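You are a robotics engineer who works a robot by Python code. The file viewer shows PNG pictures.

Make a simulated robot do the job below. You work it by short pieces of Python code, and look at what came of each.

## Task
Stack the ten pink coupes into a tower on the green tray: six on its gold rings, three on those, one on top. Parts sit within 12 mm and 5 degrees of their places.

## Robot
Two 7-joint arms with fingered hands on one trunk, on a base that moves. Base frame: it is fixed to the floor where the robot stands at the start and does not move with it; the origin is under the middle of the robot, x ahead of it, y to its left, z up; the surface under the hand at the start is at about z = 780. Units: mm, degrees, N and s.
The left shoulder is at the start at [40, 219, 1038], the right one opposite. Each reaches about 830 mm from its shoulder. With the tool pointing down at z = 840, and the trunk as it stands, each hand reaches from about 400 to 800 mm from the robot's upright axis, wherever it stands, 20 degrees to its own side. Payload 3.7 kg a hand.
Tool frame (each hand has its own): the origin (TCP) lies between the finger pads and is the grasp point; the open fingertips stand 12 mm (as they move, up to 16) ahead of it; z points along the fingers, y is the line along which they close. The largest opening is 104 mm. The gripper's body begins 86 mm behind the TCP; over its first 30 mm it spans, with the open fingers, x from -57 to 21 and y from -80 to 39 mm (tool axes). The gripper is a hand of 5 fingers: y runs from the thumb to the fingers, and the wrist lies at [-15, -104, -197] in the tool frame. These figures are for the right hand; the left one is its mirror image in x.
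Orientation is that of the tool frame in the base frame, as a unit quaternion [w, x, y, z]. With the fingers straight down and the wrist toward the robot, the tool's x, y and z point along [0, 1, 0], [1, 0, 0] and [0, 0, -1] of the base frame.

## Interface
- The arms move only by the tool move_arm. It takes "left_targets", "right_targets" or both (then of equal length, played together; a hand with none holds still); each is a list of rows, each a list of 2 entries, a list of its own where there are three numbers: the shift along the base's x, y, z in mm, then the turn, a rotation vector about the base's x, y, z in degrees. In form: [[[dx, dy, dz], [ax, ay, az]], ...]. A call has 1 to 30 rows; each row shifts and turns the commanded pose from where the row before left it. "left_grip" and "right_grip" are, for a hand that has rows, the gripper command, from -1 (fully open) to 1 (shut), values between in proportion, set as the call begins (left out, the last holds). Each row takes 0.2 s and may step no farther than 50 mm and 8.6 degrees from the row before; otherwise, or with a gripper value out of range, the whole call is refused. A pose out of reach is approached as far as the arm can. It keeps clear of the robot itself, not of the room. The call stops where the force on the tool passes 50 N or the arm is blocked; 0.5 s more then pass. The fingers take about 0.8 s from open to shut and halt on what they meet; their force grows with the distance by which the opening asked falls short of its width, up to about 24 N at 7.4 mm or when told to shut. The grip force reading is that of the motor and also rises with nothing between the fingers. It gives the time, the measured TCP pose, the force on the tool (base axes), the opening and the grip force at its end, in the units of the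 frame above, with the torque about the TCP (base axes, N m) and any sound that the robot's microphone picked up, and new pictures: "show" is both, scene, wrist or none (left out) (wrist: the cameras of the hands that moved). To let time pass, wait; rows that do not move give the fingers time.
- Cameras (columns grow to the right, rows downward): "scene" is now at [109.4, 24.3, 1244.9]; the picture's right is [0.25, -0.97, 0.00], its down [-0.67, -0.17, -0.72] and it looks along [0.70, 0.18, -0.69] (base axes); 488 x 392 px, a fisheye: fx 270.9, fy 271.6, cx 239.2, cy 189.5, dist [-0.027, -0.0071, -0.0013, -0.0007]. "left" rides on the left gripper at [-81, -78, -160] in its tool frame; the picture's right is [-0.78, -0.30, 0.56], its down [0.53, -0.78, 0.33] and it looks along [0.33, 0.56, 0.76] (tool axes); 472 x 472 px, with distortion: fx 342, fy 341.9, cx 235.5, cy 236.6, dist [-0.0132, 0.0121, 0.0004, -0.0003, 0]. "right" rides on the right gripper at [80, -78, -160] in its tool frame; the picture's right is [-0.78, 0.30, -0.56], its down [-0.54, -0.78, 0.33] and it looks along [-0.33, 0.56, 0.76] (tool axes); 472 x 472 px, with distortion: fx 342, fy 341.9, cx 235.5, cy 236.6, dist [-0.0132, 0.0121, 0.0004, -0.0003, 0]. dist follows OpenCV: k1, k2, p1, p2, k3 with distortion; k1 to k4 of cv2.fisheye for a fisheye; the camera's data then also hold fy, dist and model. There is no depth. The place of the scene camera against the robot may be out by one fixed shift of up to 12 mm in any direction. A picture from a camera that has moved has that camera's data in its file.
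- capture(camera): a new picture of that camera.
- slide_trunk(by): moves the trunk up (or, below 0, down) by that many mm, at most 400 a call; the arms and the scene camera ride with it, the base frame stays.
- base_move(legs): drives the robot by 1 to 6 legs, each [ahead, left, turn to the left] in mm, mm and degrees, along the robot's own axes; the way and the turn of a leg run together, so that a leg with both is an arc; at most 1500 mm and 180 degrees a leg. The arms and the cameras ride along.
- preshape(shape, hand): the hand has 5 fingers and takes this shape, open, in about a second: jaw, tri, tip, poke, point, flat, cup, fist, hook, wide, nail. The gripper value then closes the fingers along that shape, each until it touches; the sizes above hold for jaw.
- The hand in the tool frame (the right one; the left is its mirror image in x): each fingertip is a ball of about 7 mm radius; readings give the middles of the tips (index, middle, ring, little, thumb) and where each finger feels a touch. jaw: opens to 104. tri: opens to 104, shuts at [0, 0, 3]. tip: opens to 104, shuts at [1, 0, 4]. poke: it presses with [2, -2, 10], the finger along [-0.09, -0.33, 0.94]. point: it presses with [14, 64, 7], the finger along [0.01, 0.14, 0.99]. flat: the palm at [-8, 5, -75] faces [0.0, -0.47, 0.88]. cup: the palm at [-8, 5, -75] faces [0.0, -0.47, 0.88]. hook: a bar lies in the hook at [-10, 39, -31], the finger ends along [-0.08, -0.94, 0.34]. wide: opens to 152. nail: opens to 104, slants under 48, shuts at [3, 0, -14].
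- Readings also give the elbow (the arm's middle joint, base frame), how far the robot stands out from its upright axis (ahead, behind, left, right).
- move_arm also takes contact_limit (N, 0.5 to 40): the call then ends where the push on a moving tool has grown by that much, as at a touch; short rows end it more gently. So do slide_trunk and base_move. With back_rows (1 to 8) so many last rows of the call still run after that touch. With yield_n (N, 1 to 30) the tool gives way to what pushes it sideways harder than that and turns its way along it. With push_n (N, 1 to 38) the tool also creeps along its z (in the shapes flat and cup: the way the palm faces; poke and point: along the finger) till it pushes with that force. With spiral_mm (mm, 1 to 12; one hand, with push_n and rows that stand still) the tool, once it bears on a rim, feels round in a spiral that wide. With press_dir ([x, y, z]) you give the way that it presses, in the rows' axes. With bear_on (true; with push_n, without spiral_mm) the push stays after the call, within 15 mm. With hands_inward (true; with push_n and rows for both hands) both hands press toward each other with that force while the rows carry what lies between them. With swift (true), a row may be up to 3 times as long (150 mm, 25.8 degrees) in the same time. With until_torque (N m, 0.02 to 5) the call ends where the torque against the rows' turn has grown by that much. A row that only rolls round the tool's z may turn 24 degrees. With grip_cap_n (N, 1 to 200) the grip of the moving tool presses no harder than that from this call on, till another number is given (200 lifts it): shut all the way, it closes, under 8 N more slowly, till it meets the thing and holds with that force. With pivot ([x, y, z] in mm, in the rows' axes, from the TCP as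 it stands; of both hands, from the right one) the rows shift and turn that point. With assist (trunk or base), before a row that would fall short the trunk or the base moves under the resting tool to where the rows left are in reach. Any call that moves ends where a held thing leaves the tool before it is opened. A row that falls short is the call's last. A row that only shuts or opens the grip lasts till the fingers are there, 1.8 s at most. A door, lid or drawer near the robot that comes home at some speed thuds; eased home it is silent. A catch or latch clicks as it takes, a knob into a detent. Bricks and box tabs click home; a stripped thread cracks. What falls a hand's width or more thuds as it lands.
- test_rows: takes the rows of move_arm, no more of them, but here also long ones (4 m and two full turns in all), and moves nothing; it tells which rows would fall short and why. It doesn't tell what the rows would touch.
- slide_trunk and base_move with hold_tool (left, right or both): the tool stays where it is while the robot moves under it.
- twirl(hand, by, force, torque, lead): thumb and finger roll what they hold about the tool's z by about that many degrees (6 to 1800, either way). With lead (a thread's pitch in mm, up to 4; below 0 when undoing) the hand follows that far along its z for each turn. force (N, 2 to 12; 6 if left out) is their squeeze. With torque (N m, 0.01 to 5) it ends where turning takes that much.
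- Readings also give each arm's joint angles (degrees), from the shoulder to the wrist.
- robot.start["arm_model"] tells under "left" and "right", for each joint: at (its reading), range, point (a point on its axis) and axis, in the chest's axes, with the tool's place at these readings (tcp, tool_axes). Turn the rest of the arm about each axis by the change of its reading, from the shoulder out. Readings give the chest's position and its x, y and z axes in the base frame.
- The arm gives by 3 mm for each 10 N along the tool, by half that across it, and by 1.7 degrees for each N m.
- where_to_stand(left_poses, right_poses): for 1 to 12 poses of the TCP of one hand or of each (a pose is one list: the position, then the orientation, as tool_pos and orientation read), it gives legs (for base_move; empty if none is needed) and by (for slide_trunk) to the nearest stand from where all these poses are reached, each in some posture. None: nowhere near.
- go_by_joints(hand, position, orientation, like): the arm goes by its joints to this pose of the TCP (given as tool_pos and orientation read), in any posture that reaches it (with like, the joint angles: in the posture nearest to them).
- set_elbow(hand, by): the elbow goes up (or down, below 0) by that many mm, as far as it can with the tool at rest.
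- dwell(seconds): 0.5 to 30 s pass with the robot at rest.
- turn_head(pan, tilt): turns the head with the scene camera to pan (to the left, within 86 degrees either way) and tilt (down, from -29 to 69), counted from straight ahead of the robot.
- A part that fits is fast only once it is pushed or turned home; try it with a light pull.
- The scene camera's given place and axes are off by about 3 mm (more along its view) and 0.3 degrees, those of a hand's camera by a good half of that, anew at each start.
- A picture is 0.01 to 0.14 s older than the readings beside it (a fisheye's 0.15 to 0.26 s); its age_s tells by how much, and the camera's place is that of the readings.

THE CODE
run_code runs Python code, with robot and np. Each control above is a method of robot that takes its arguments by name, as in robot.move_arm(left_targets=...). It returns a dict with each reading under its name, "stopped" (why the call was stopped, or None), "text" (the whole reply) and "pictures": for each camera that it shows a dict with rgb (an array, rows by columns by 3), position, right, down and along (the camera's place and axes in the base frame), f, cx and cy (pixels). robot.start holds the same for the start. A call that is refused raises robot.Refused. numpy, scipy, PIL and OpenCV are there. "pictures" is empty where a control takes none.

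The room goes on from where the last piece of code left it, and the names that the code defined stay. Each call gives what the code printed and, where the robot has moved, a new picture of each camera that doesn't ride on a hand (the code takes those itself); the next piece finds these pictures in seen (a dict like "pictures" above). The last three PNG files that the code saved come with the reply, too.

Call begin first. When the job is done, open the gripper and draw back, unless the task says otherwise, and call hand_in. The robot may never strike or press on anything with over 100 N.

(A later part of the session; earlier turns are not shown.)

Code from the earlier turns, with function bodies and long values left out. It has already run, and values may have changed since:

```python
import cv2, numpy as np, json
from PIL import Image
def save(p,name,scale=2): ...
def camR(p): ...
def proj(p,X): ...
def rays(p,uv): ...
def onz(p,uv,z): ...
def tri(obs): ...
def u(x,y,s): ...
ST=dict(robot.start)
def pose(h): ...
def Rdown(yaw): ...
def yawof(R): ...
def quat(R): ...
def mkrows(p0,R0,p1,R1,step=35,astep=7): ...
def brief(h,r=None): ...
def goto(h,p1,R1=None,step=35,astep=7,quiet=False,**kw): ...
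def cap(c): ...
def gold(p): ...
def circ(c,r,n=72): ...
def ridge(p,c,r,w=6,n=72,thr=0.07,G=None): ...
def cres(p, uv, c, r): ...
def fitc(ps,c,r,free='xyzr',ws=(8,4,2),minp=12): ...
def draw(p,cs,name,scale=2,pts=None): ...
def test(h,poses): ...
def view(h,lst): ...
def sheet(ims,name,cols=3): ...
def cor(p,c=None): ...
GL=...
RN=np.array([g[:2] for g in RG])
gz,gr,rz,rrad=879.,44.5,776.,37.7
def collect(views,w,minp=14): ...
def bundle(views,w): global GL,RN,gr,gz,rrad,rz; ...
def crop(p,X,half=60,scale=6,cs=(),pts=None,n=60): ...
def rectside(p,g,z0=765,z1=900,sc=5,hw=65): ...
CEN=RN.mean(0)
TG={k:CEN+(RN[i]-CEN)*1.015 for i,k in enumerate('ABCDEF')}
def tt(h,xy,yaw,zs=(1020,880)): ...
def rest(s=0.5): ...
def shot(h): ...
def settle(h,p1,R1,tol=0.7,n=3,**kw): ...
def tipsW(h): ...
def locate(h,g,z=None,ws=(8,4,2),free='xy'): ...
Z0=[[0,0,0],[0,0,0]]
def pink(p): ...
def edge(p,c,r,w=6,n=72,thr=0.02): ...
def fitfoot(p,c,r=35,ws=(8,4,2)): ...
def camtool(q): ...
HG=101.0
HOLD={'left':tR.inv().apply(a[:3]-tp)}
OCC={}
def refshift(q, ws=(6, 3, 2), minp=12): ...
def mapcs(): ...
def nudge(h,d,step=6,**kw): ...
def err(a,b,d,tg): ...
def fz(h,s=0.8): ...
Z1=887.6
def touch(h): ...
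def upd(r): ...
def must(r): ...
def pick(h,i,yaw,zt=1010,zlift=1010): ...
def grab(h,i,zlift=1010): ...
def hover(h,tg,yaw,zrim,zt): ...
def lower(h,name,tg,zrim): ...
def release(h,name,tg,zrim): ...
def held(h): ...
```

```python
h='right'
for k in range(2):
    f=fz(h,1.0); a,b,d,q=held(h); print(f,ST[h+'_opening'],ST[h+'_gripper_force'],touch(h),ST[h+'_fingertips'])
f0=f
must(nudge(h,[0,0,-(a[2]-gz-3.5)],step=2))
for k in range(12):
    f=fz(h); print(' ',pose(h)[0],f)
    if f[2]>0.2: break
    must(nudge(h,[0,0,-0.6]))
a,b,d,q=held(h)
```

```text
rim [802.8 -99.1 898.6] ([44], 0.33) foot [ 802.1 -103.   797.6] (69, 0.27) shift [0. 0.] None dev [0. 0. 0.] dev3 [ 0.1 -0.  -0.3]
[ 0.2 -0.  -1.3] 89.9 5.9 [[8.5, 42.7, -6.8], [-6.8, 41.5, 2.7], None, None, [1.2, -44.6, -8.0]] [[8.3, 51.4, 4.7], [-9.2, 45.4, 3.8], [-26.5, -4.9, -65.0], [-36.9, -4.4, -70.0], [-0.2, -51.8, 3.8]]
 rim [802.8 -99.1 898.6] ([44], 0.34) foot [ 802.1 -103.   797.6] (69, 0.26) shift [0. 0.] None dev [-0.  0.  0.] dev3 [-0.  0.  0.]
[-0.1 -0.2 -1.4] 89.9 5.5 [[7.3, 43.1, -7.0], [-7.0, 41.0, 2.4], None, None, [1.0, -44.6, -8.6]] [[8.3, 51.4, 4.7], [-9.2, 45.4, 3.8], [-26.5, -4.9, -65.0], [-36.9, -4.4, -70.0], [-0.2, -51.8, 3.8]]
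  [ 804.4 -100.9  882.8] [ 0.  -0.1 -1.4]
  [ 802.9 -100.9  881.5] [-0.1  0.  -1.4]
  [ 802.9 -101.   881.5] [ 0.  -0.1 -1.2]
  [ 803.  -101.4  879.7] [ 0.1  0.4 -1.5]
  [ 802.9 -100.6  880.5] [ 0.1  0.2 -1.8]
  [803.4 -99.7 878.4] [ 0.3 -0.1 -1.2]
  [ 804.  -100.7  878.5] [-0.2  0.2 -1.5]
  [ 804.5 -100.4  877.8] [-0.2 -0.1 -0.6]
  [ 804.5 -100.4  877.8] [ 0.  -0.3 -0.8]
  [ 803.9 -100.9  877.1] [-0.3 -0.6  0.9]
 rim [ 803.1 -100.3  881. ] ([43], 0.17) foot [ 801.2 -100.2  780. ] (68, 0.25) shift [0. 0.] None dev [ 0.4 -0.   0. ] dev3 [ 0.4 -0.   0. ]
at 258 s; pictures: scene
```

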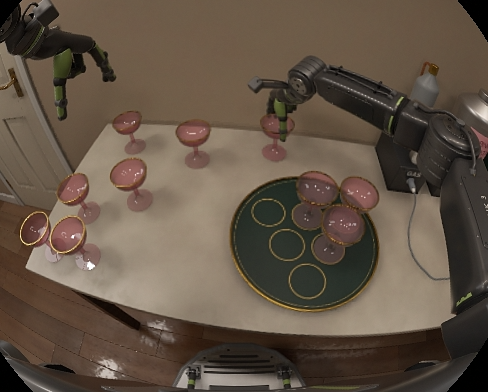

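```python
upd(robot.move_arm(right_targets=[Z0]*3,right_grip=-1)); rest(0.8); print(touch(h),ST[h+'_fingertips'])
x,inf,q=locate(h,[802.5,-100.2]); tp,tR=camtool(q); print(x,inf,tp,tR.inv().apply(x[:3]-tp))
must(nudge(h,[*(x[:2]-tp[:2]),-1.0],step=1)); rest()
x,inf,q=locate(h,x[:2]); tp,tR=camtool(q); print(x,inf,tp,tR.inv().apply(x[:3]-tp)); GL[8]=x[:2]
grab(h,8); print(ST[h+'_fingertips'])
hover('right',TG['D'],22,Z1,1015)
```

```text
None [[8.4, 58.7, 3.0], [-7.9, 58.8, 3.2], [-25.7, -7.7, -56.2], [-36.5, -7.8, -62.0], [-0.5, -59.0, 1.2]]
[ 802.8 -100.6  880.9   44.1] ([46], 0.07) [ 803.  -101.   877.5] [ 0.4 -0.1 -3.4]
[ 803.9 -100.9  880.9   44.1] ([47], 0.16) [ 803.  -101.3  877.7] [ 0.2  1.  -3.2]
grip 80.1 6.0 [[8.6, 44.3, -6.8], [-7.1, 43.4, 2.5], None, None, [0.5, -42.6, -7.6]]
lift F [ 0.  -0.1 -1.3] rim [806.3 -99.4 899.2  44.1] ([44], 0.2) foot [803.6 -98.7 798.2] (68, 0.23) HOLD [ 0.3  3.8 -3.6]
right t 270.7 [ 802.5  -99.6 1009.5] yaw 10.2 tilt 0.3 F [-0.1, -0.4, -1.4] op 77.8 gf 5.9 stop None
[[9.0, 49.9, 4.1], [-8.8, 49.5, 3.9], [-25.3, -5.2, -64.5], [-37.1, -5.4, -71.4], [-0.5, -46.0, 3.1]]
right t 275.2 [ 502.3 -106.8 1014.6] yaw 21.5 tilt 0.2 F [0.9, 0.8, -2.1] op 79.5 gf 5.5 stop None
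 rim [ 505.2 -104.6 1018.8] ([44], 0.34) foot [ 501.8 -103.6  917.8] (61, 0.47) shift [-1.8 -0.6] ([35, 45, 52, 33, 32], 0.35) dev [-0.3  0.1  0. ] dev3 [ 0.9  0.1 -1.5]
err [-0.2  2.2] elbow [357.9, -447.1, 1188.6] [112.4, 49.7, -89.7, 132.3, 79.3, -75.8, 65.2]
at 276 s; pictures: scene, a.png, b.png
```

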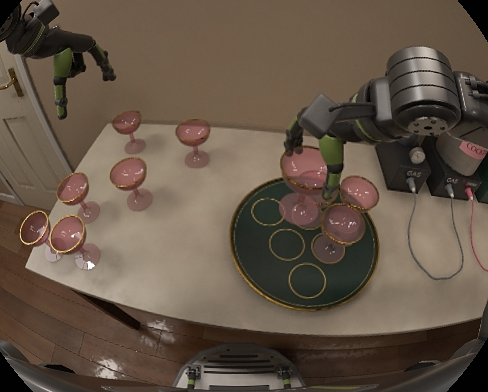

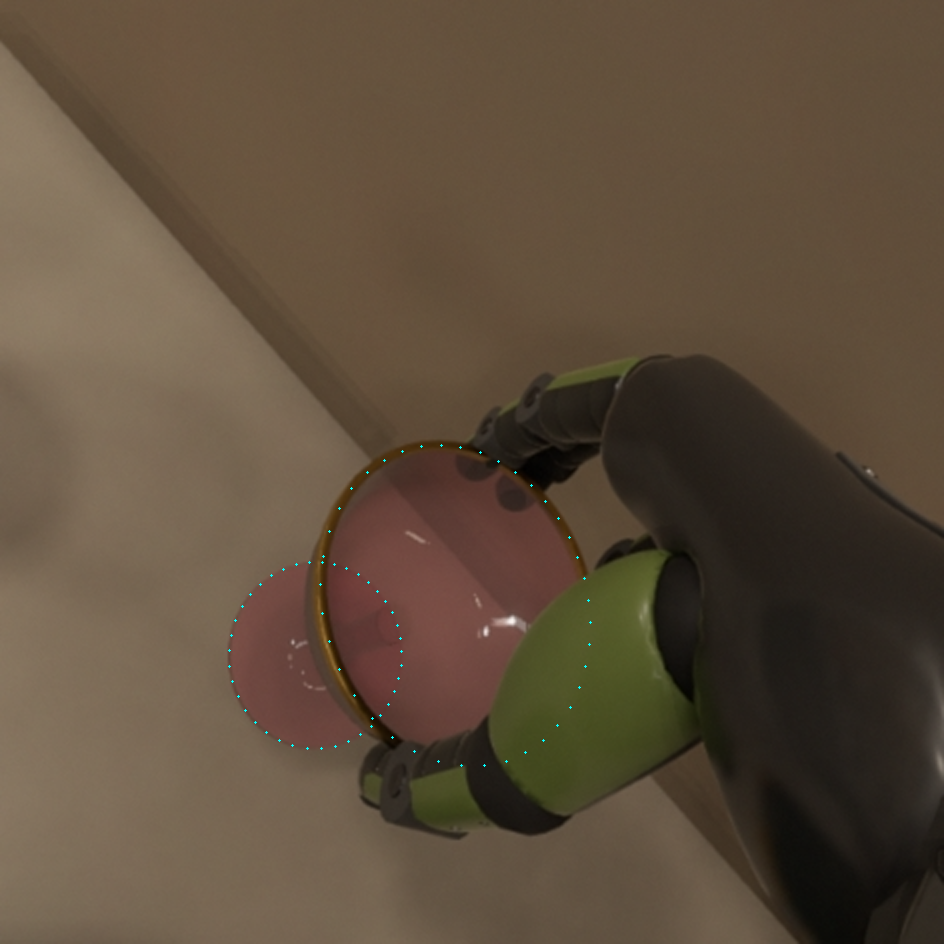

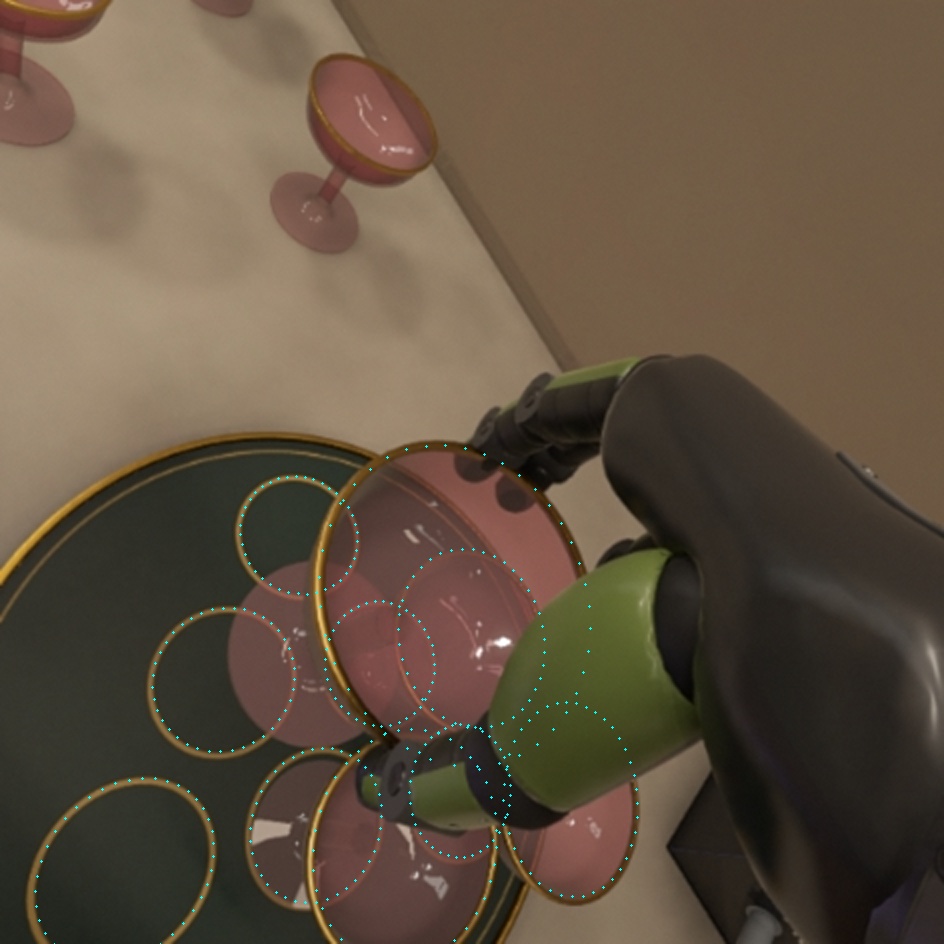

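```python
def upright(h,thr=1.2):
    rest(); a,b,d,q=held(h); y=pose(h)[1].as_matrix()[:2,1]
    dl=a[:2]-b[:2]-1.2*y; print('lean',dl)
    if thr<np.linalg.norm(dl)<7:
        w=np.degrees([dl[1]/HG,-dl[0]/HG,0]); must(upd(robot.move_arm(**{h+'_targets':[[[0,0,0],(w/2).tolist()]]*2})))
upright('right')
a=lower('right','D',TG['D'],Z1)
```

```text
rim [ 505.2 -104.7 1018.8] ([44], 0.35) foot [ 501.8 -103.6  917.8] (60, 0.38) shift [-1.9 -0.6] ([36, 45, 52, 33, 32], 0.4) dev [-0.3  0.1  0. ] dev3 [ 0.9  0.1 -1.5]
lean [ 2.3 -1.6]
 rim [ 505.8 -105.  1017.3] ([41], 0.24) foot [ 503.7 -105.3  916.3] (60, 0.47) shift [-1.4 -0.7] ([44, 48, 50, 33, 32], 0.41) dev [ 0.1 -0.3  0. ] dev3 [-1.  -0.4  1.5]
 rim [ 506.5 -100.6  933.1] ([43], 0.28) foot [ 503.6 -100.7  832.1] (62, 0.7) shift [0. 0.] ([35, 42, 42, 12, 18, 20], 0.59) dev [ 0.3 -0.2  0. ] dev3 [-0.8 -0.2  1.4]
45 err [ 0.1 -0.6]
 rim [ 506.  -100.6  908.6] ([44], 0.25) foot [ 503.1 -101.2  807.6] (69, 0.89) shift [-0.2  0.9] ([35, 38, 40, 19, 15], 0.54) dev [ 0.3 -0.2  0. ] dev3 [-0.7 -0.2  1.2]
20 err [0.4 0.5]
 rim [ 504.3 -101.2  892. ] ([42], 0.28) foot [ 503.7 -103.   791. ] (55, 1.1) shift [-2.   0.3] ([35, 42, 39, 18], 0.43) dev [ 0.2 -0.2  0. ] dev3 [-0.7 -0.2  1.1]
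5 err [-1.1  0.2]
free [ 0.1 -0.2 -1.4]
  [ 501.7 -102.   886.4] [-0.2  0.  -1.3]
  [ 501.3 -103.8  887.1] [ 0.1  0.2 -1.3]
  [ 501.9 -102.1  886.9] [ 0.2  0.2 -1.1]
  [ 502.4 -101.5  884.3] [ 0.1  0.2 -1.4]
  [ 501.  -103.2  884.6] [ 0.1 -0.1 -1.1]
  [ 501.  -102.7  884.2] [-0.   0.  -1.4]
  [ 501.1 -103.   885. ] [-0.   0.1 -1.5]
  [ 502.4 -101.4  883.7] [ 0.  -0.3 -1.4]
  [ 502.3 -100.9  883.3] [ 0.1  0.1 -1.3]
  [ 502.3 -101.5  882.1] [ 0.  -0.7  0.2]
 rim [506.1 -98.7 886. ] ([36], 0.38) foot [503.5 -97.5 785. ] (56, 1.14) shift [0.8 1.5] ([37, 40, 38, 16], 0.61) dev [0.2 0.1 0. ] dev3 [-1.8  0.1  2.5]
down err [-0.2 -1. ]
at 302 s; pictures: scene, b.png
```

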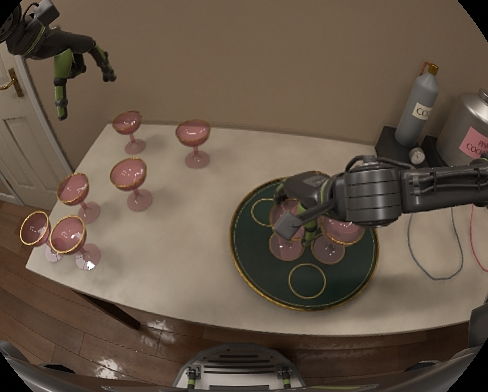

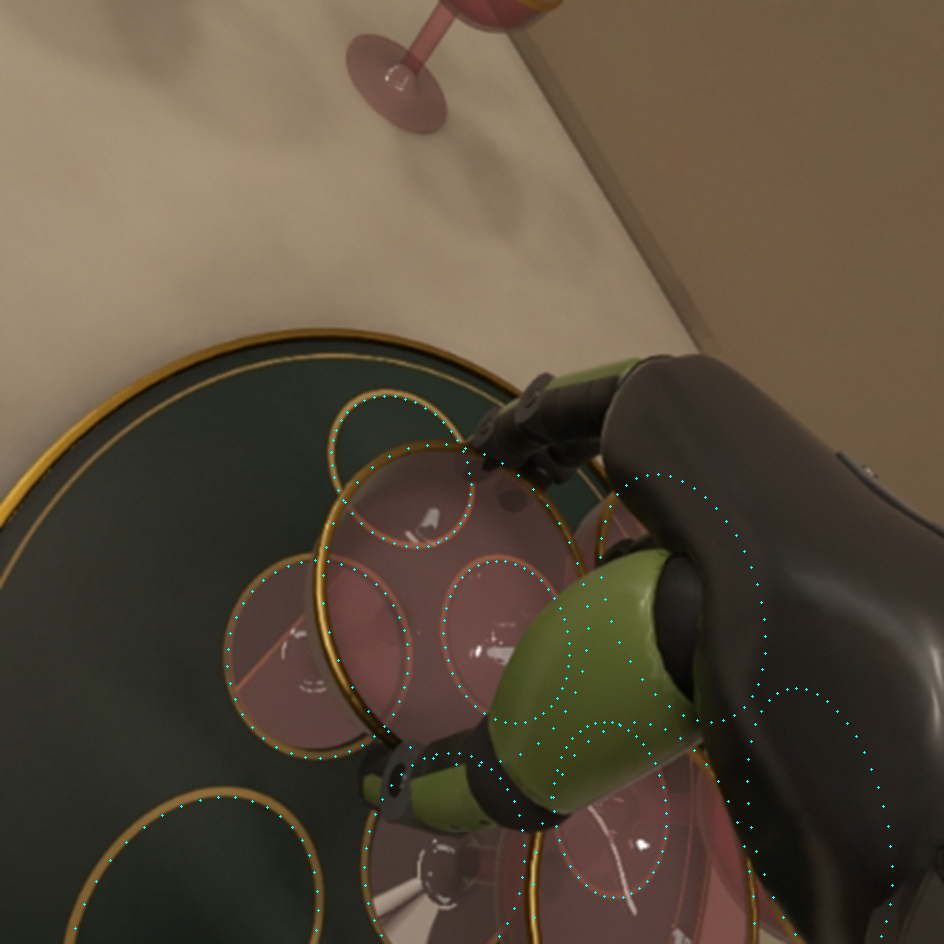

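```python
def release(h,name,tg,zrim):
    upd(robot.move_arm(**{h+'_targets':[Z0]*3,h+'_grip':-1})); f=fz(h); print('open',ST[h+'_opening'],touch(h),f,ST[h+'_fingertips'])
    ft=np.array(ST[h+'_fingertips']); assert touch(h) is None and min(ft[0,1],ft[1,1])-ft[4,1]>112
    o=pose(h)[1].apply(HOLD[h]*[0,1,0]); o[2]=0
    if np.linalg.norm(o)>1.5: must(nudge(h,o*0.8,step=1))
    must(nudge(h,[0,0,20],step=3)); must(nudge(h,[0,0,45],step=15)); rest()
    q=shot(h); x,inf=fitc([q],[*tg,zrim],gr,'xy'); x2,_=fitc([q],[*tg,zrim],gr,'xyz'); d,idd=refshift(q)
    OCC[name]=np.array([*(x[:2]-d),zrim]); print('placed',name,OCC[name],inf,'free z',x2,'off target',OCC[name][:2]-tg,d,idd)
    draw(q,mapcs(),'c.png',2)
release('right','D',TG['D'],Z1)
must(goto('right',[*pose('right')[0][:2],1050],step=25))
must(goto('right',[450,-450,1080],Rdown(-10),step=30)); print(ST['right_elbow'])
pick('left',7,-15)
```

```text
open 97.2 None [ 0.1  0.1 -0.1] [[9.1, 59.6, 3.0], [-9.0, 58.9, 4.3], [-24.9, -6.7, -56.2], [-37.0, -7.6, -61.9], [0.4, -59.8, 1.1]]
placed D [ 504.5 -100.6  887.6] ([69], 0.28) free z [ 504.6 -100.7  886.7   44.1] off target [-0.7  0.6] [-0.2  0.1] ([43, 26, 42, 31, 16, 25], 0.49)
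right t 317.1 [ 504.4 -100.5 1050.8] yaw 21.7 tilt 1.4 F [-0.1, 0.0, 0.3] op 97.2 gf 0.1 stop None
right t 320.7 [ 449.8 -450.6 1078.9] yaw -9.8 tilt 0.1 F [-0.3, -0.3, 0.0] op 97.2 gf 0.0 stop None
[127.3, -536.0, 1098.4]
935 [774.1 117.6 880.9  44.1] ([72], 0.2)
902 [774.2 117.9 880.9  44.1] ([51], 0.14) [775.9 118.9 899.2] elbow [444.0, 340.7, 1115.6]
877 [774.5 117.2 880.9  44.1] ([47], 0.2) [772.7 116.1 877.4] [773.  116.4 876.5]
grip 81.2 6.0 [[-9.2, 44.8, -8.3], [6.7, 44.3, 2.5], None, None, [-0.9, -41.8, -8.7]]
lift F [ 0.2  0.2 -1.2] rim [776.6 117.4 901.7  44.1] ([44], 0.13) foot [775.1 117.4 800.7] (68, 0.24) HOLD [ 1.   2.  -4.6]
left t 345.0 [ 771.5  116.7 1009.4] yaw -15.1 tilt 0.1 F [0.2, 0.1, -1.7] op 78.1 gf 6.3 stop None
at 345 s; pictures: scene, c.png, a.png
```

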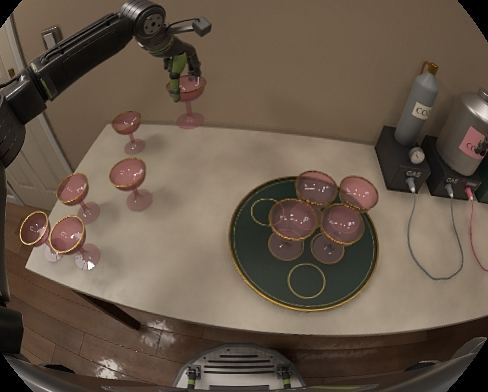

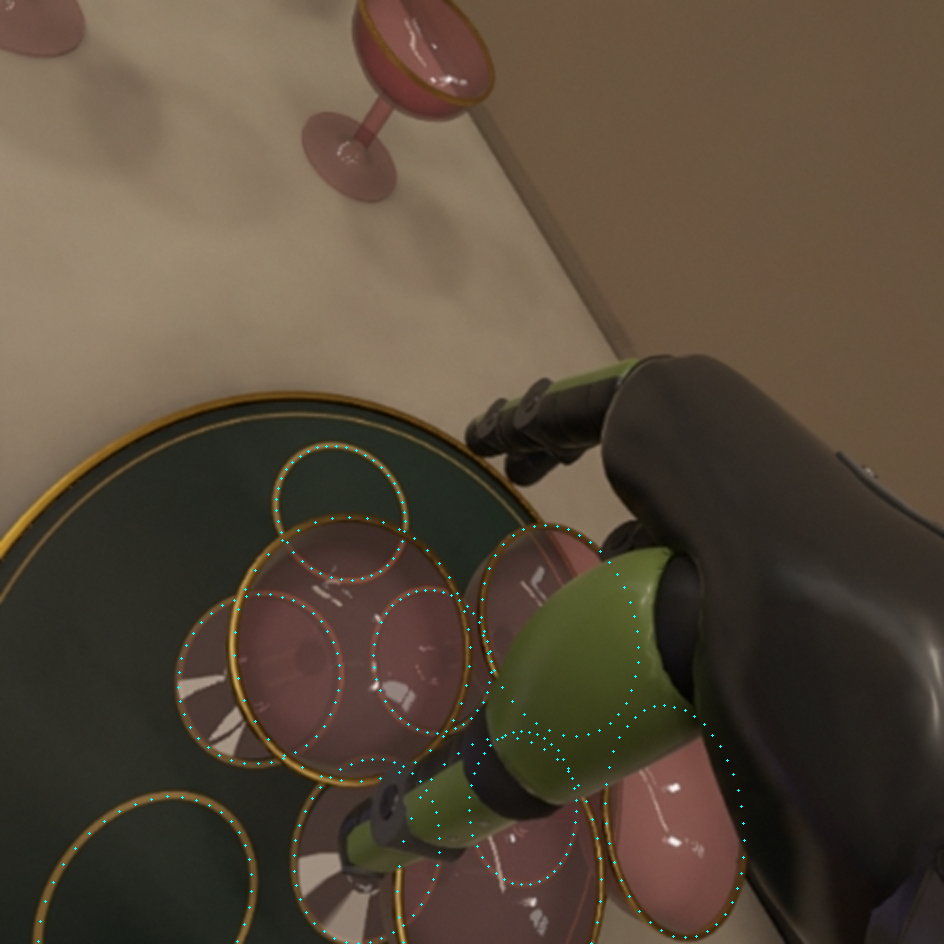

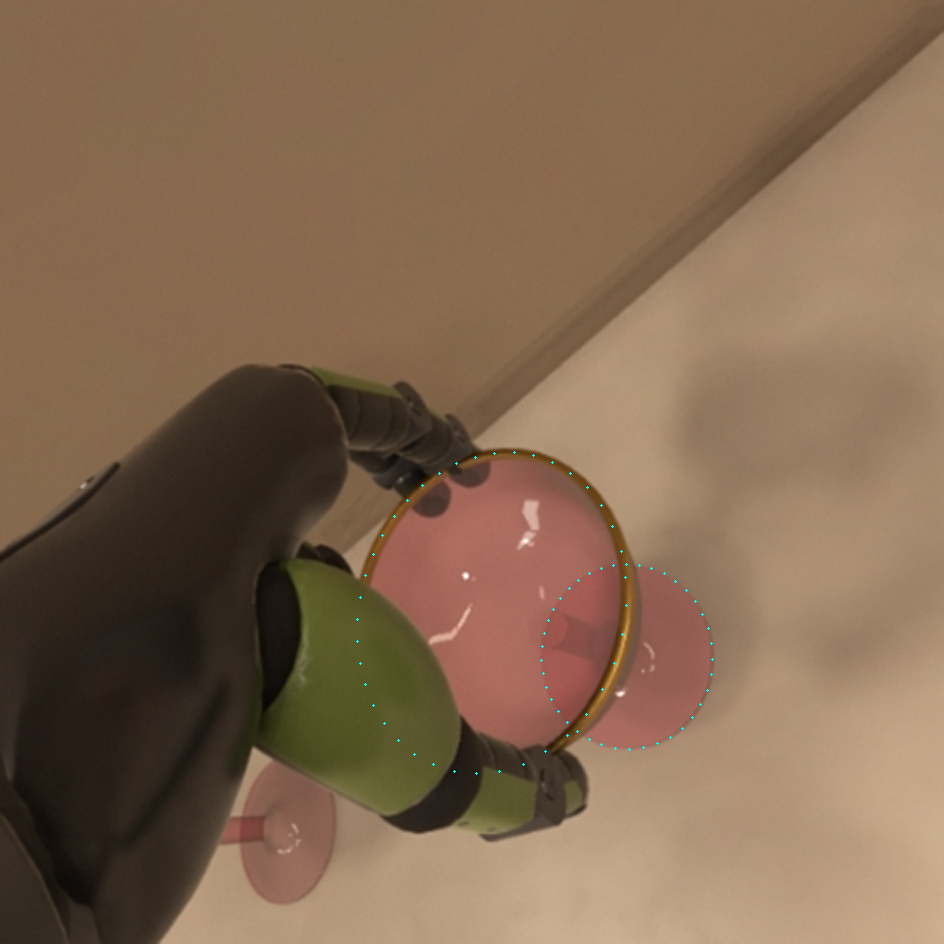

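```python
hover('left',TG['A'],-38,Z1,1015); upright('left')
a=lower('left','A',TG['A'],Z1)
```

```text
left t 351.0 [ 589.7  -65.8 1013.2] yaw -37.6 tilt 0.4 F [-0.2, 0.3, -0.7] op 77.9 gf 6.3 stop None
 rim [ 591.5  -66.1 1018.9] ([41], 0.49) foot [586.6 -66.6 917.9] (66, 0.29) shift [-0.8 -0.2] ([31, 69, 16, 45, 36], 0.49) dev [0.9 0.1 0. ] dev3 [ 3.5 -0.6 -3.8]
err [3.1 0.2] elbow [450.8, 300.0, 1188.7] [105.5, 17.7, -89.1, 98.0, 79.2, -67.1, 47.8]
 rim [ 591.2  -66.  1018.9] ([42], 0.63) foot [586.3 -66.7 917.9] (64, 0.3) shift [-0.7 -0.3] ([31, 70, 16, 46, 34], 0.48) dev [0.6 0.2 0. ] dev3 [ 3.  -0.5 -3.7]
lean [3.9 1.4]
 rim [ 591.8  -66.  1018.7] ([42], 0.27) foot [590.8 -66.  917.7] (64, 0.41) shift [-0.2  0.5] ([33, 71, 43, 37], 0.45) dev [0.4 0.  0. ] dev3 [-0.6  0.3  1.3]
 rim [592.8 -67.  934.7] ([40], 0.23) foot [591.2 -67.2 833.7] (55, 0.7) shift [-0.4 -1. ] ([27, 61, 15, 43, 32], 0.53) dev [ 0.3 -0.3  0. ] dev3 [-0.4 -0.1  0.9]
45 err [0.4 0.1]
 rim [594.  -64.5 907.8] ([40], 0.26) foot [593.4 -63.9 806.8] (63, 0.55) shift [1.  0.5] ([17, 64, 17, 33, 33], 0.33) dev [ 0.5 -0.2  0. ] dev3 [-0.6  0.1  1.4]
20 err [ 0.1 -1.2]
 rim [592.9 -66.5 891.9] ([40], 0.18) foot [593.9 -66.5 790.9] (61, 0.87) shift [0.5 0.2] ([16, 66, 17, 27, 35], 0.4) dev [ 0.3 -0.3  0. ] dev3 [-0.8 -0.   1.4]
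5 err [0.5 0.7]
free [ 0.1  0.1 -1.4]
  [591.5 -65.5 886. ] [ 0.1 -0.3 -1.5]
  [591.2 -65.9 884.5] [-0.  -0.2 -1.5]
  [591.2 -64.5 884.4] [-0.3  0.1 -1.3]
  [590.7 -64.9 884.8] [-0.1 -0.3 -1.4]
  [590.1 -65.9 883.2] [ 0.   0.  -1.5]
  [590.1 -65.9 883.2] [-0.4  0.1 -1.5]
  [590.1 -65.9 883. ] [ 0.2 -0.1 -0.5]
  [590.4 -65.6 880.9] [0.6 0.1 0.5]
 rim [593.7 -66.  887.9] ([40], 0.19) foot [597.3 -67.2 786.9] (38, 0.79) shift [ 0.9 -0.3] ([13, 65, 15, 29, 28], 0.58) dev [ 0.6 -0.2  0. ] dev3 [-0.5  0.1  1.3]
down err [ 0.1 -0.2]
at 386 s; pictures: scene, b.png
```

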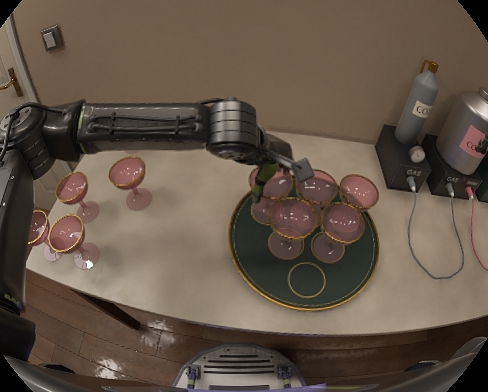

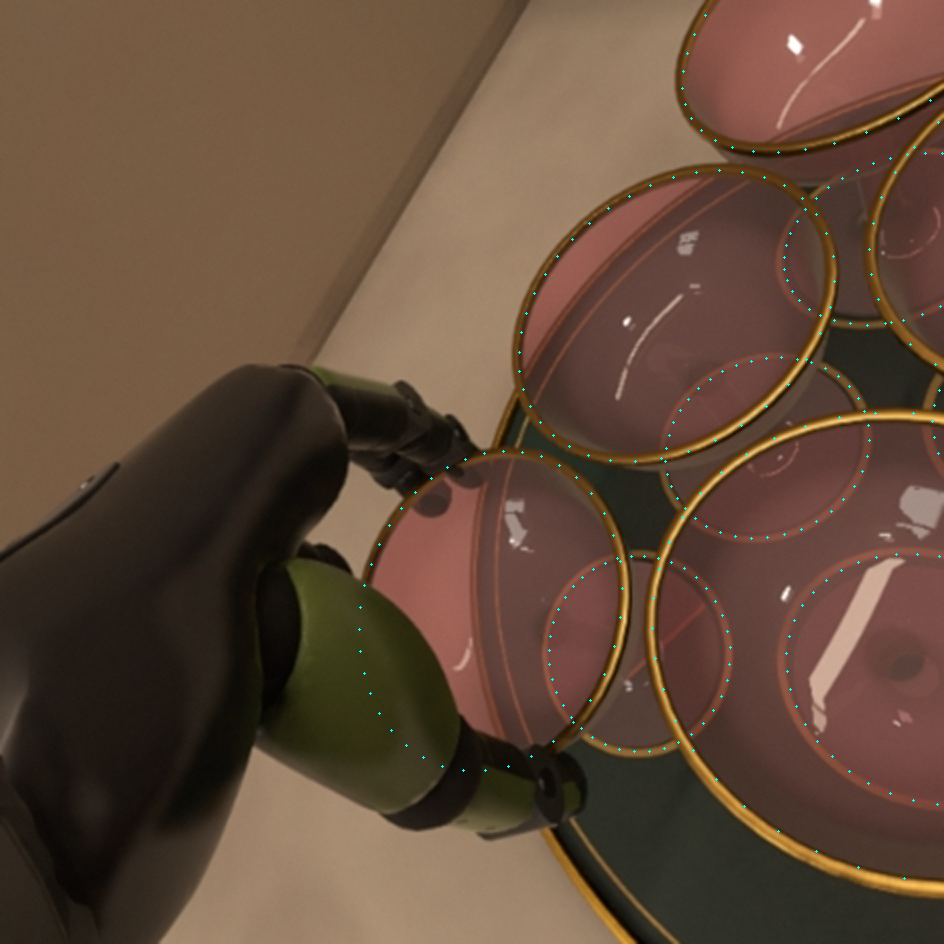

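```python
release('left','A',TG['A'],Z1)
pick('left',6,0)
```

```text
open 96.1 None [ 0.2 -0.1  0.1] [[-8.7, 58.4, 3.1], [7.6, 59.1, 3.9], [24.7, -6.6, -55.4], [35.6, -8.9, -62.2], [-0.2, -58.7, 2.5]]
placed A [592.6 -66.  887.6] ([66], 0.23) free z [592.9 -65.5 887.1  44.1] off target [-0.3 -0.1] [0.  0.4] ([19, 62, 14, 45, 33], 0.47)
935 [837.2 321.8 880.9  44.1] ([67], 0.35)
902 [839.  322.3 880.9  44.1] ([50], 0.23) [837.5 323.1 902.8] elbow [439.8, 359.5, 1105.1]
877 [837.6 321.3 880.9  44.1] ([46], 0.3) [838.2 321.2 876.3] [837.5 321.3 876.4]
grip 90.6 6.6 [[-8.7, 44.4, -7.6], [7.2, 41.9, 2.8], None, None, [-1.3, -44.2, -6.7]]
lift F [ 0.2  0.  -1.6] rim [838.1 322.4 902.8  44.1] ([45], 0.19) foot [838.1 321.7 801.8] (66, 0.24) HOLD [-0.1 -0.5 -5.8]
left t 427.4 [ 838.   322.1 1010.3] yaw -0.1 tilt 0.3 F [-0.8, -0.3, -2.3] op 89.0 gf 5.7 stop None
at 428 s; pictures: scene, c.png, a.png
```

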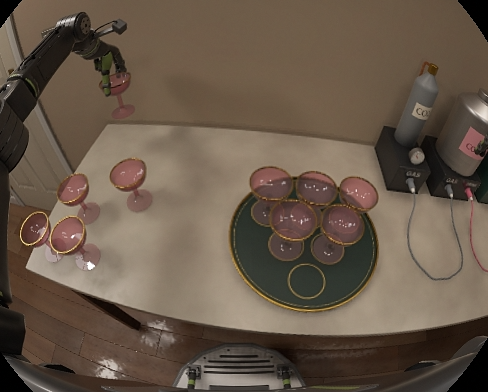

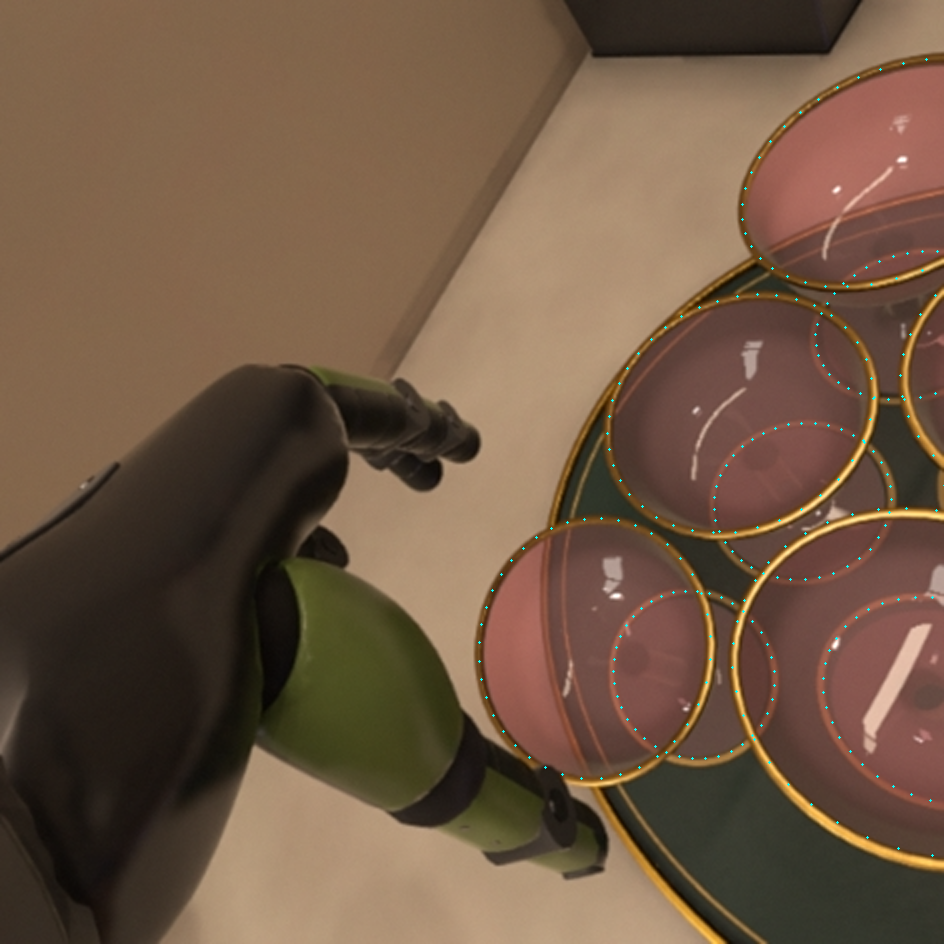

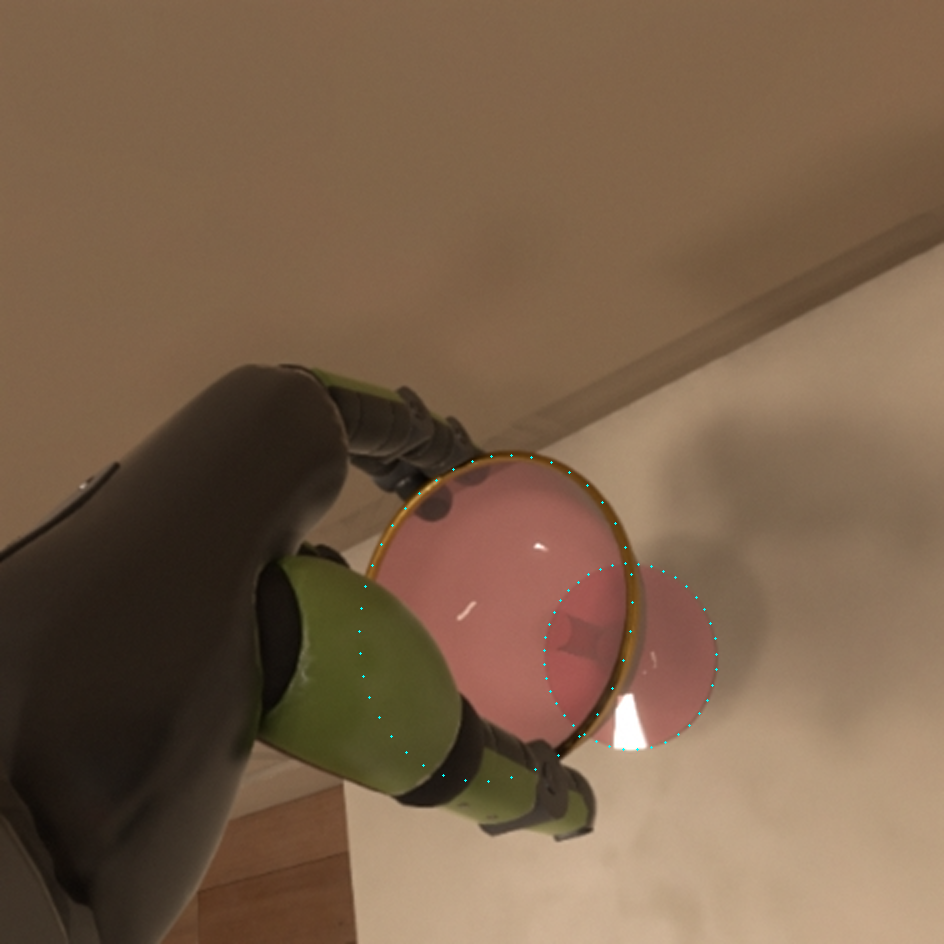

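```python
must(goto('left',[640,130,1030],Rdown(-45),step=22,astep=5))
r=upd(robot.base_move(legs=[[-60,0,0]])); print(r['stopped'],r['robot x, y, heading'],r['chest position']); rest(); brief('left')
a,b,d,q=held('left')
cen=lambda ks:np.mean([OCC[k][:2] if k in OCC else TG[k] for k in ks],0)
tt('left',TG['F'],-98)
for ks,ys in (('BCE',(-38,22)),('DEF',(-98,22,-38)),('ABD',(-38,))):
    for y in ys: tt('left',cen(ks),y,(1130,985))
tt('left',CEN,-38,(1230,1090))
for i,y in ((0,-5),(1,-5),(3,-5),(4,-20)): tt('left',GL[i],y)
```

```text
left t 432.6 [ 640.2  126.4 1030.6] yaw -45.0 tilt 0.4 F [0.9, 0.5, -1.1] op 88.4 gf 6.0 stop None
None [49.7, -2.2, 0.2] [52.9, -1.8, 1105.8]
left t 435.1 [ 578.8  128.4 1029.9] yaw -45.0 tilt 0.4 F [-0.3, 0.4, -1.2] op 88.4 gf 6.0 stop None
 rim [ 579.7  128.8 1035.6] ([43], 0.56) foot [579.  128.9 934.6] (68, 0.25) shift [ 0.4 -0.3] ([61, 19, 26, 65], 0.25) dev [-0.3  0.7  0. ] dev3 [ 1.1  0.1 -2.3]
left [ 418.2 -136.8] -98 every row is in reach
left [ 545.4 -202.1] -38 every row is in reach
left [ 545.4 -202.1] 22 left hand would fall short: row 1, 2 (row 1: the arm would meet the robot's body; short by 37.0 mm and 7.0 degrees; no clear posture reaches the last pose from here; it does with the base -71.0 mm ahead and -71.0 to the left; it does with the tool turned by [-6.0, -14.0, 0.0] degrees about the base axes; with assist the robot looks for a place from which the rows are in reach)
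left [ 471.3 -144.1] -98 every row is in reach
left [ 471.3 -144.1] 22 every row is in reach
left [ 471.3 -144.1] -38 every row is in reach
left [ 558.9 -108.5] -38 every row is in reach
left [ 525.7 -151.8] -38 every row is in reach
left [467.3 462.8] -5 every row is in reach
left [461.6 354.6] -5 every row is in reach
left [586.5 393.7] -5 every row is in reach
left [631.  252.5] -20 every row is in reach
at 438 s; pictures: scene
```

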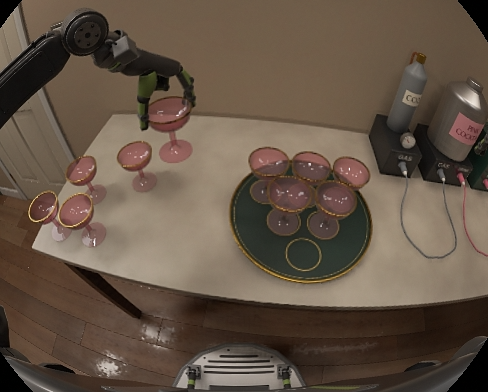

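```python
hover('left',TG['F'],-98,Z1,1025); upright('left')
a=lower('left','F',TG['F'],Z1)
```

```text
left t 443.7 [ 418.2 -138.1 1025.5] yaw -98.0 tilt 0.3 F [0.6, 0.5, -1.5] op 88.4 gf 6.3 stop None
 rim [ 419.3 -136.2 1031. ] ([41], 0.36) foot [ 418.6 -135.7  930. ] (61, 0.28) shift [ 0.1 -0.2] ([46, 38, 32, 12], 0.37) dev [0.6 0.9 0. ] dev3 [ 0.6  0.2 -1.6]
err [-0.7 -1.1] elbow [404.3, 246.0, 1159.0] [98.4, 9.0, -78.6, 92.5, 107.7, -65.7, -13.7]
 rim [ 419.3 -136.1 1031.1] ([41], 0.49) foot [ 418.7 -135.6  930.1] (60, 0.24) shift [ 0.2 -0.3] ([47, 38, 33, 12], 0.35) dev [0.5 1.  0. ] dev3 [ 0.6  0.4 -1.1]
lean [0.9 0.7]
 rim [ 419.3 -136.1 1031.1] ([41], 0.39) foot [ 418.6 -135.6  930.1] (59, 0.25) shift [ 0.1 -0.3] ([46, 38, 32, 12], 0.33) dev [0.5 0.9 0. ] dev3 [ 0.6  0.1 -2. ]
 rim [ 417.1 -136.9  933.3] ([37], 0.58) foot [ 417.3 -135.7  832.3] (64, 0.46) shift [0.9 0.5] ([37, 18, 21], 0.49) dev [-0.3  0.8  0. ] dev3 [-0.2  0.4 -0.7]
45 err [1.9 0. ]
 rim [ 419.9 -137.2  905.6] ([41], 0.31) foot [ 419.4 -136.1  804.6] (60, 0.65) shift [ 0.6 -0.9] ([40, 14, 20], 0.25) dev [0.5 0.9 0. ] dev3 [ 0.   0.2 -1.8]
20 err [-0.8 -1. ]
 rim [ 417.4 -138.1  893.3] ([40], 0.33) foot [ 418.3 -138.8  792.3] (53, 1.04) shift [-0.2 -0.3] ([36, 22], 0.34) dev [0.5 0.9 0. ] dev3 [ 0.6  0.6 -0.5]
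5 err [0.6 1. ]
free [ 0.1 -0.1 -1.4]
  [ 419.4 -139.8  885. ] [ 0.2 -0.2 -0.2]
 rim [ 421.2 -136.3  890.8] ([39], 0.4) foot [ 424.2 -135.9  789.8] (56, 0.84) shift [1.9 1.1] ([36, 22], 0.27) dev [0.8 1.1 0. ] dev3 [ 0.9  0.8 -0.5]
down err [-1.1  0.7]
at 469 s; pictures: scene, b.png
```

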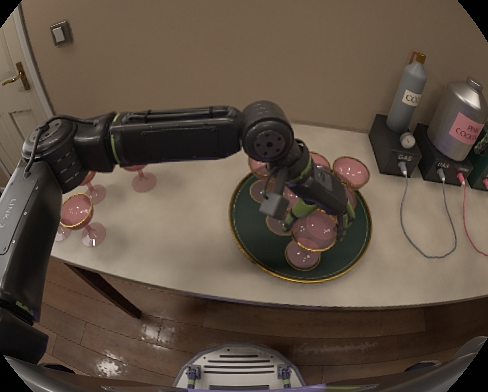

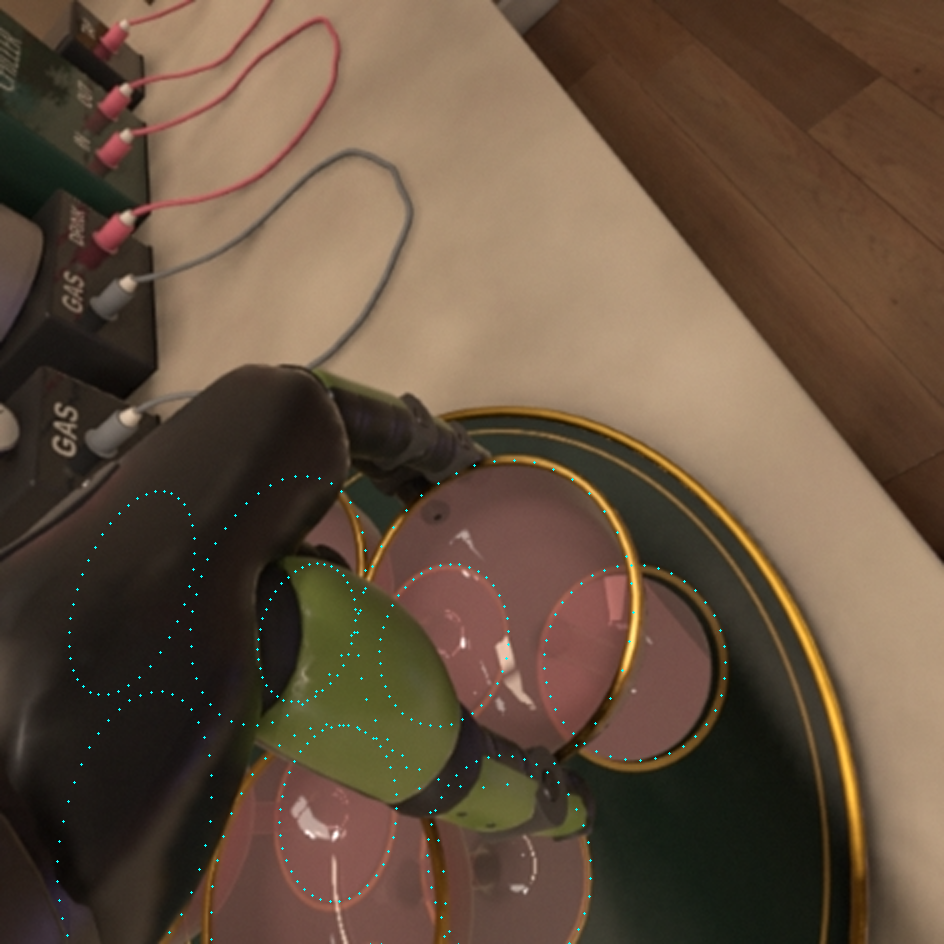

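```python
h='left'
qq=shot(h); im0=crop(qq,[*RN[5],rz],65,5)
must(nudge(h,[0,0,4],step=1)); print(fz(h,1.0),touch(h))
a,b,d,q=held(h); im1=crop(q,[*RN[5],rz],65,5,[[*b,35]])
must(nudge(h,[0,0,14],step=2)); print(fz(h,1.0),touch(h))
a,b,d,q=held(h); im2=crop(q,[*RN[5],rz],65,5,[[*b,35]])
sheet([im0,im1,im2,crop(shot('scene'),[*RN[5],830],65,5)],'a.png',2)
```

```text
[-0.1 -0.1 -1.4] [[-8.8, 43.0, -6.5], [7.4, 40.4, 3.2], None, None, [-1.4, -43.8, -7.7]]
 rim [ 420.5 -136.   895.5] ([39], 0.55) foot [ 422.1 -135.1  794.5] (58, 0.68) shift [0.6 0.5] ([35, 22], 0.57) dev [0.8 1.2 0. ] dev3 [ 0.8  0.8 -1. ]
[-0.1  0.2 -1.6] [[-7.8, 43.2, -6.7], [7.0, 41.5, 2.2], None, None, [-1.3, -43.8, -7.6]]
 rim [ 418.3 -136.9  909.6] ([40], 0.56) foot [ 416.4 -134.5  808.6] (47, 0.77) shift [ 1.4 -1.1] ([36, 15, 20], 0.86) dev [0.1 1.3 0. ] dev3 [ 0.5  0.3 -1.2]
at 479 s; pictures: scene, a.png
```

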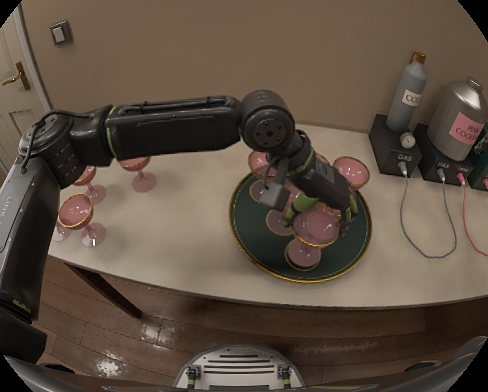

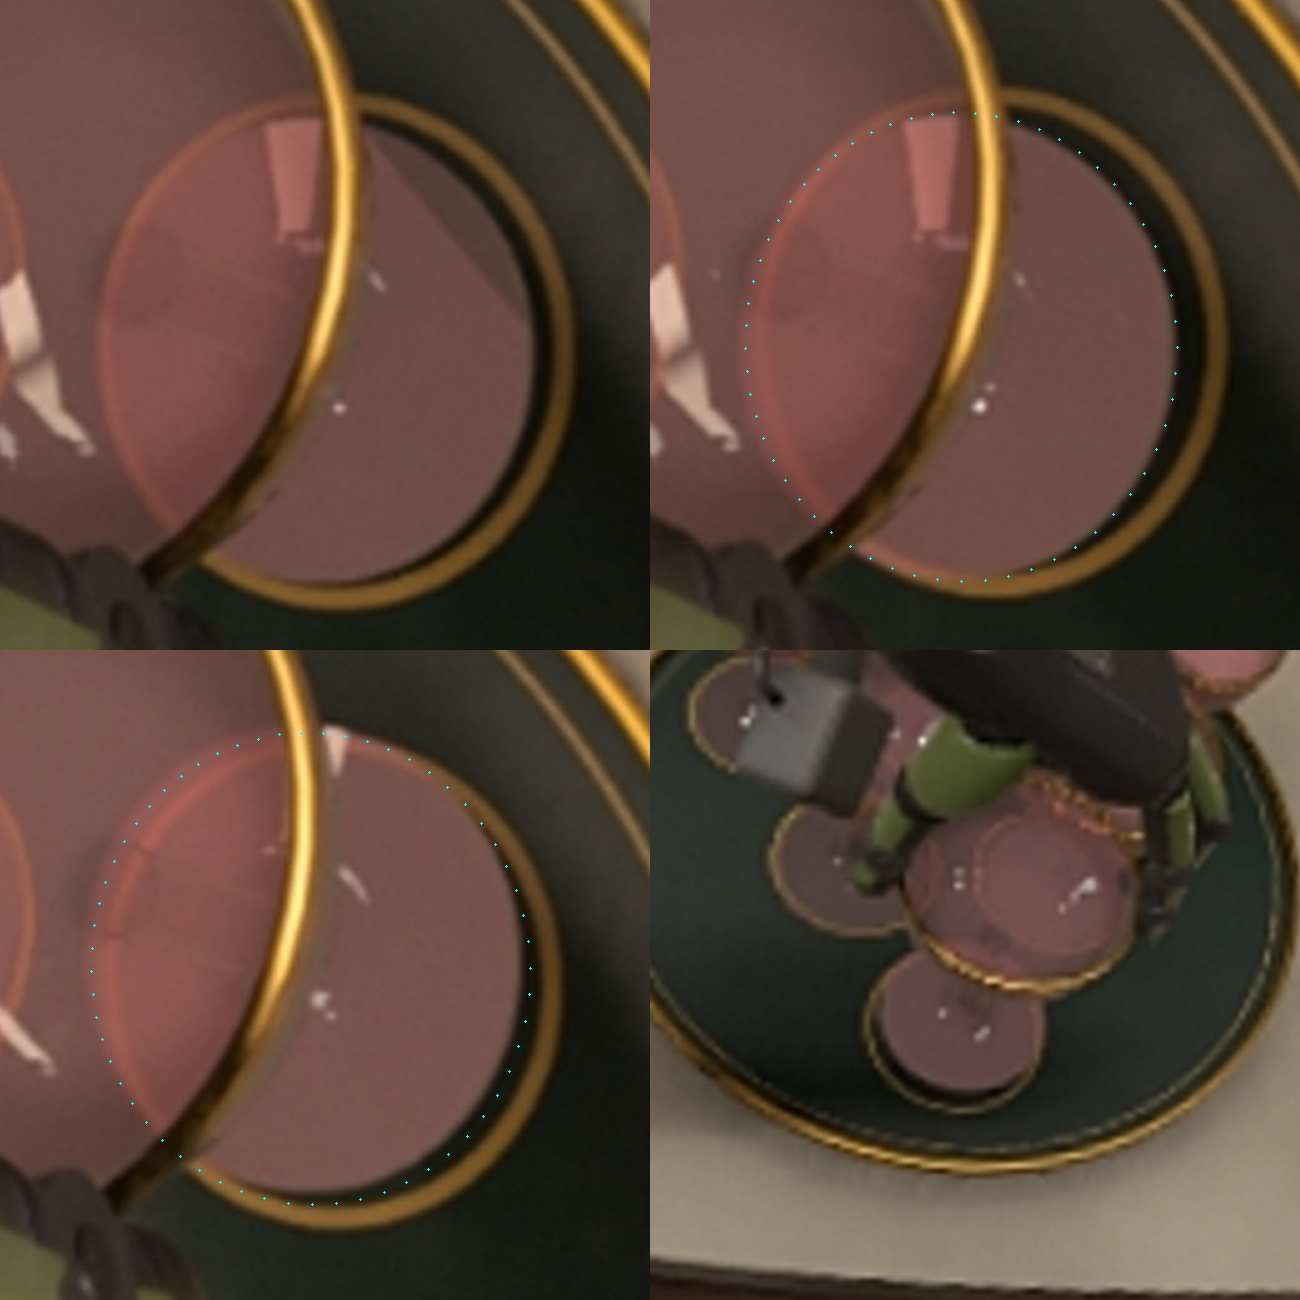

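```python
tp,tR=camtool(q); a2,_=fitc([q],a[:3],gr,'xyz',ws=(3,2)); HOLD[h]=tR.inv().apply(a2[:3]-tp); print(HOLD[h])
tgF=TG['F']+[-1.2,0]
a=lower(h,'F',tgF,Z1)
Image.fromarray(crop(shot(h),[*RN[5],rz+40],110,4)).save('a.png')
```

```text
[ 0.4 -0.8 -4.6]
 rim [ 417.9 -138.1  908.4] ([42], 0.46) foot [ 416.8 -137.   807.4] (67, 0.86) shift [ 1.5 -1.2] ([34, 15, 20], 0.96) dev [-0.8 -0.2  0. ] dev3 [-0.4  0.   0.8]
 rim [ 421.4 -137.9  890. ] ([39], 0.44) foot [ 423.4 -138.5  789. ] (58, 1.52) shift [1.4 0.5] ([35, 21], 0.33) dev [-0.1  0.2  0. ] dev3 [-0.1  0.6  0.9]
5 err [-2.9  1.6]
free [-0.2 -0.2 -1.4]
  [ 418.1 -137.   886.1] [-0.1 -0.  -1.2]
  [ 416.4 -138.   885.5] [-0.  -0.1 -1. ]
  [ 417.8 -137.7  883.5] [-0.2  0.1 -1.3]
  [ 418.6 -137.9  884.8] [0.2 0.2 0.1]
 rim [ 417.6 -136.6  888.8] ([38], 0.57) foot [ 422.6 -140.5  787.8] (35, 0.72) shift [0.5 0.5] ([38, 16], 0.29) dev [-0.9 -0.2  0. ] dev3 [0.1 0.1 0.7]
down err [-0.1  0.3]
at 497 s; pictures: scene, b.png, a.png
```

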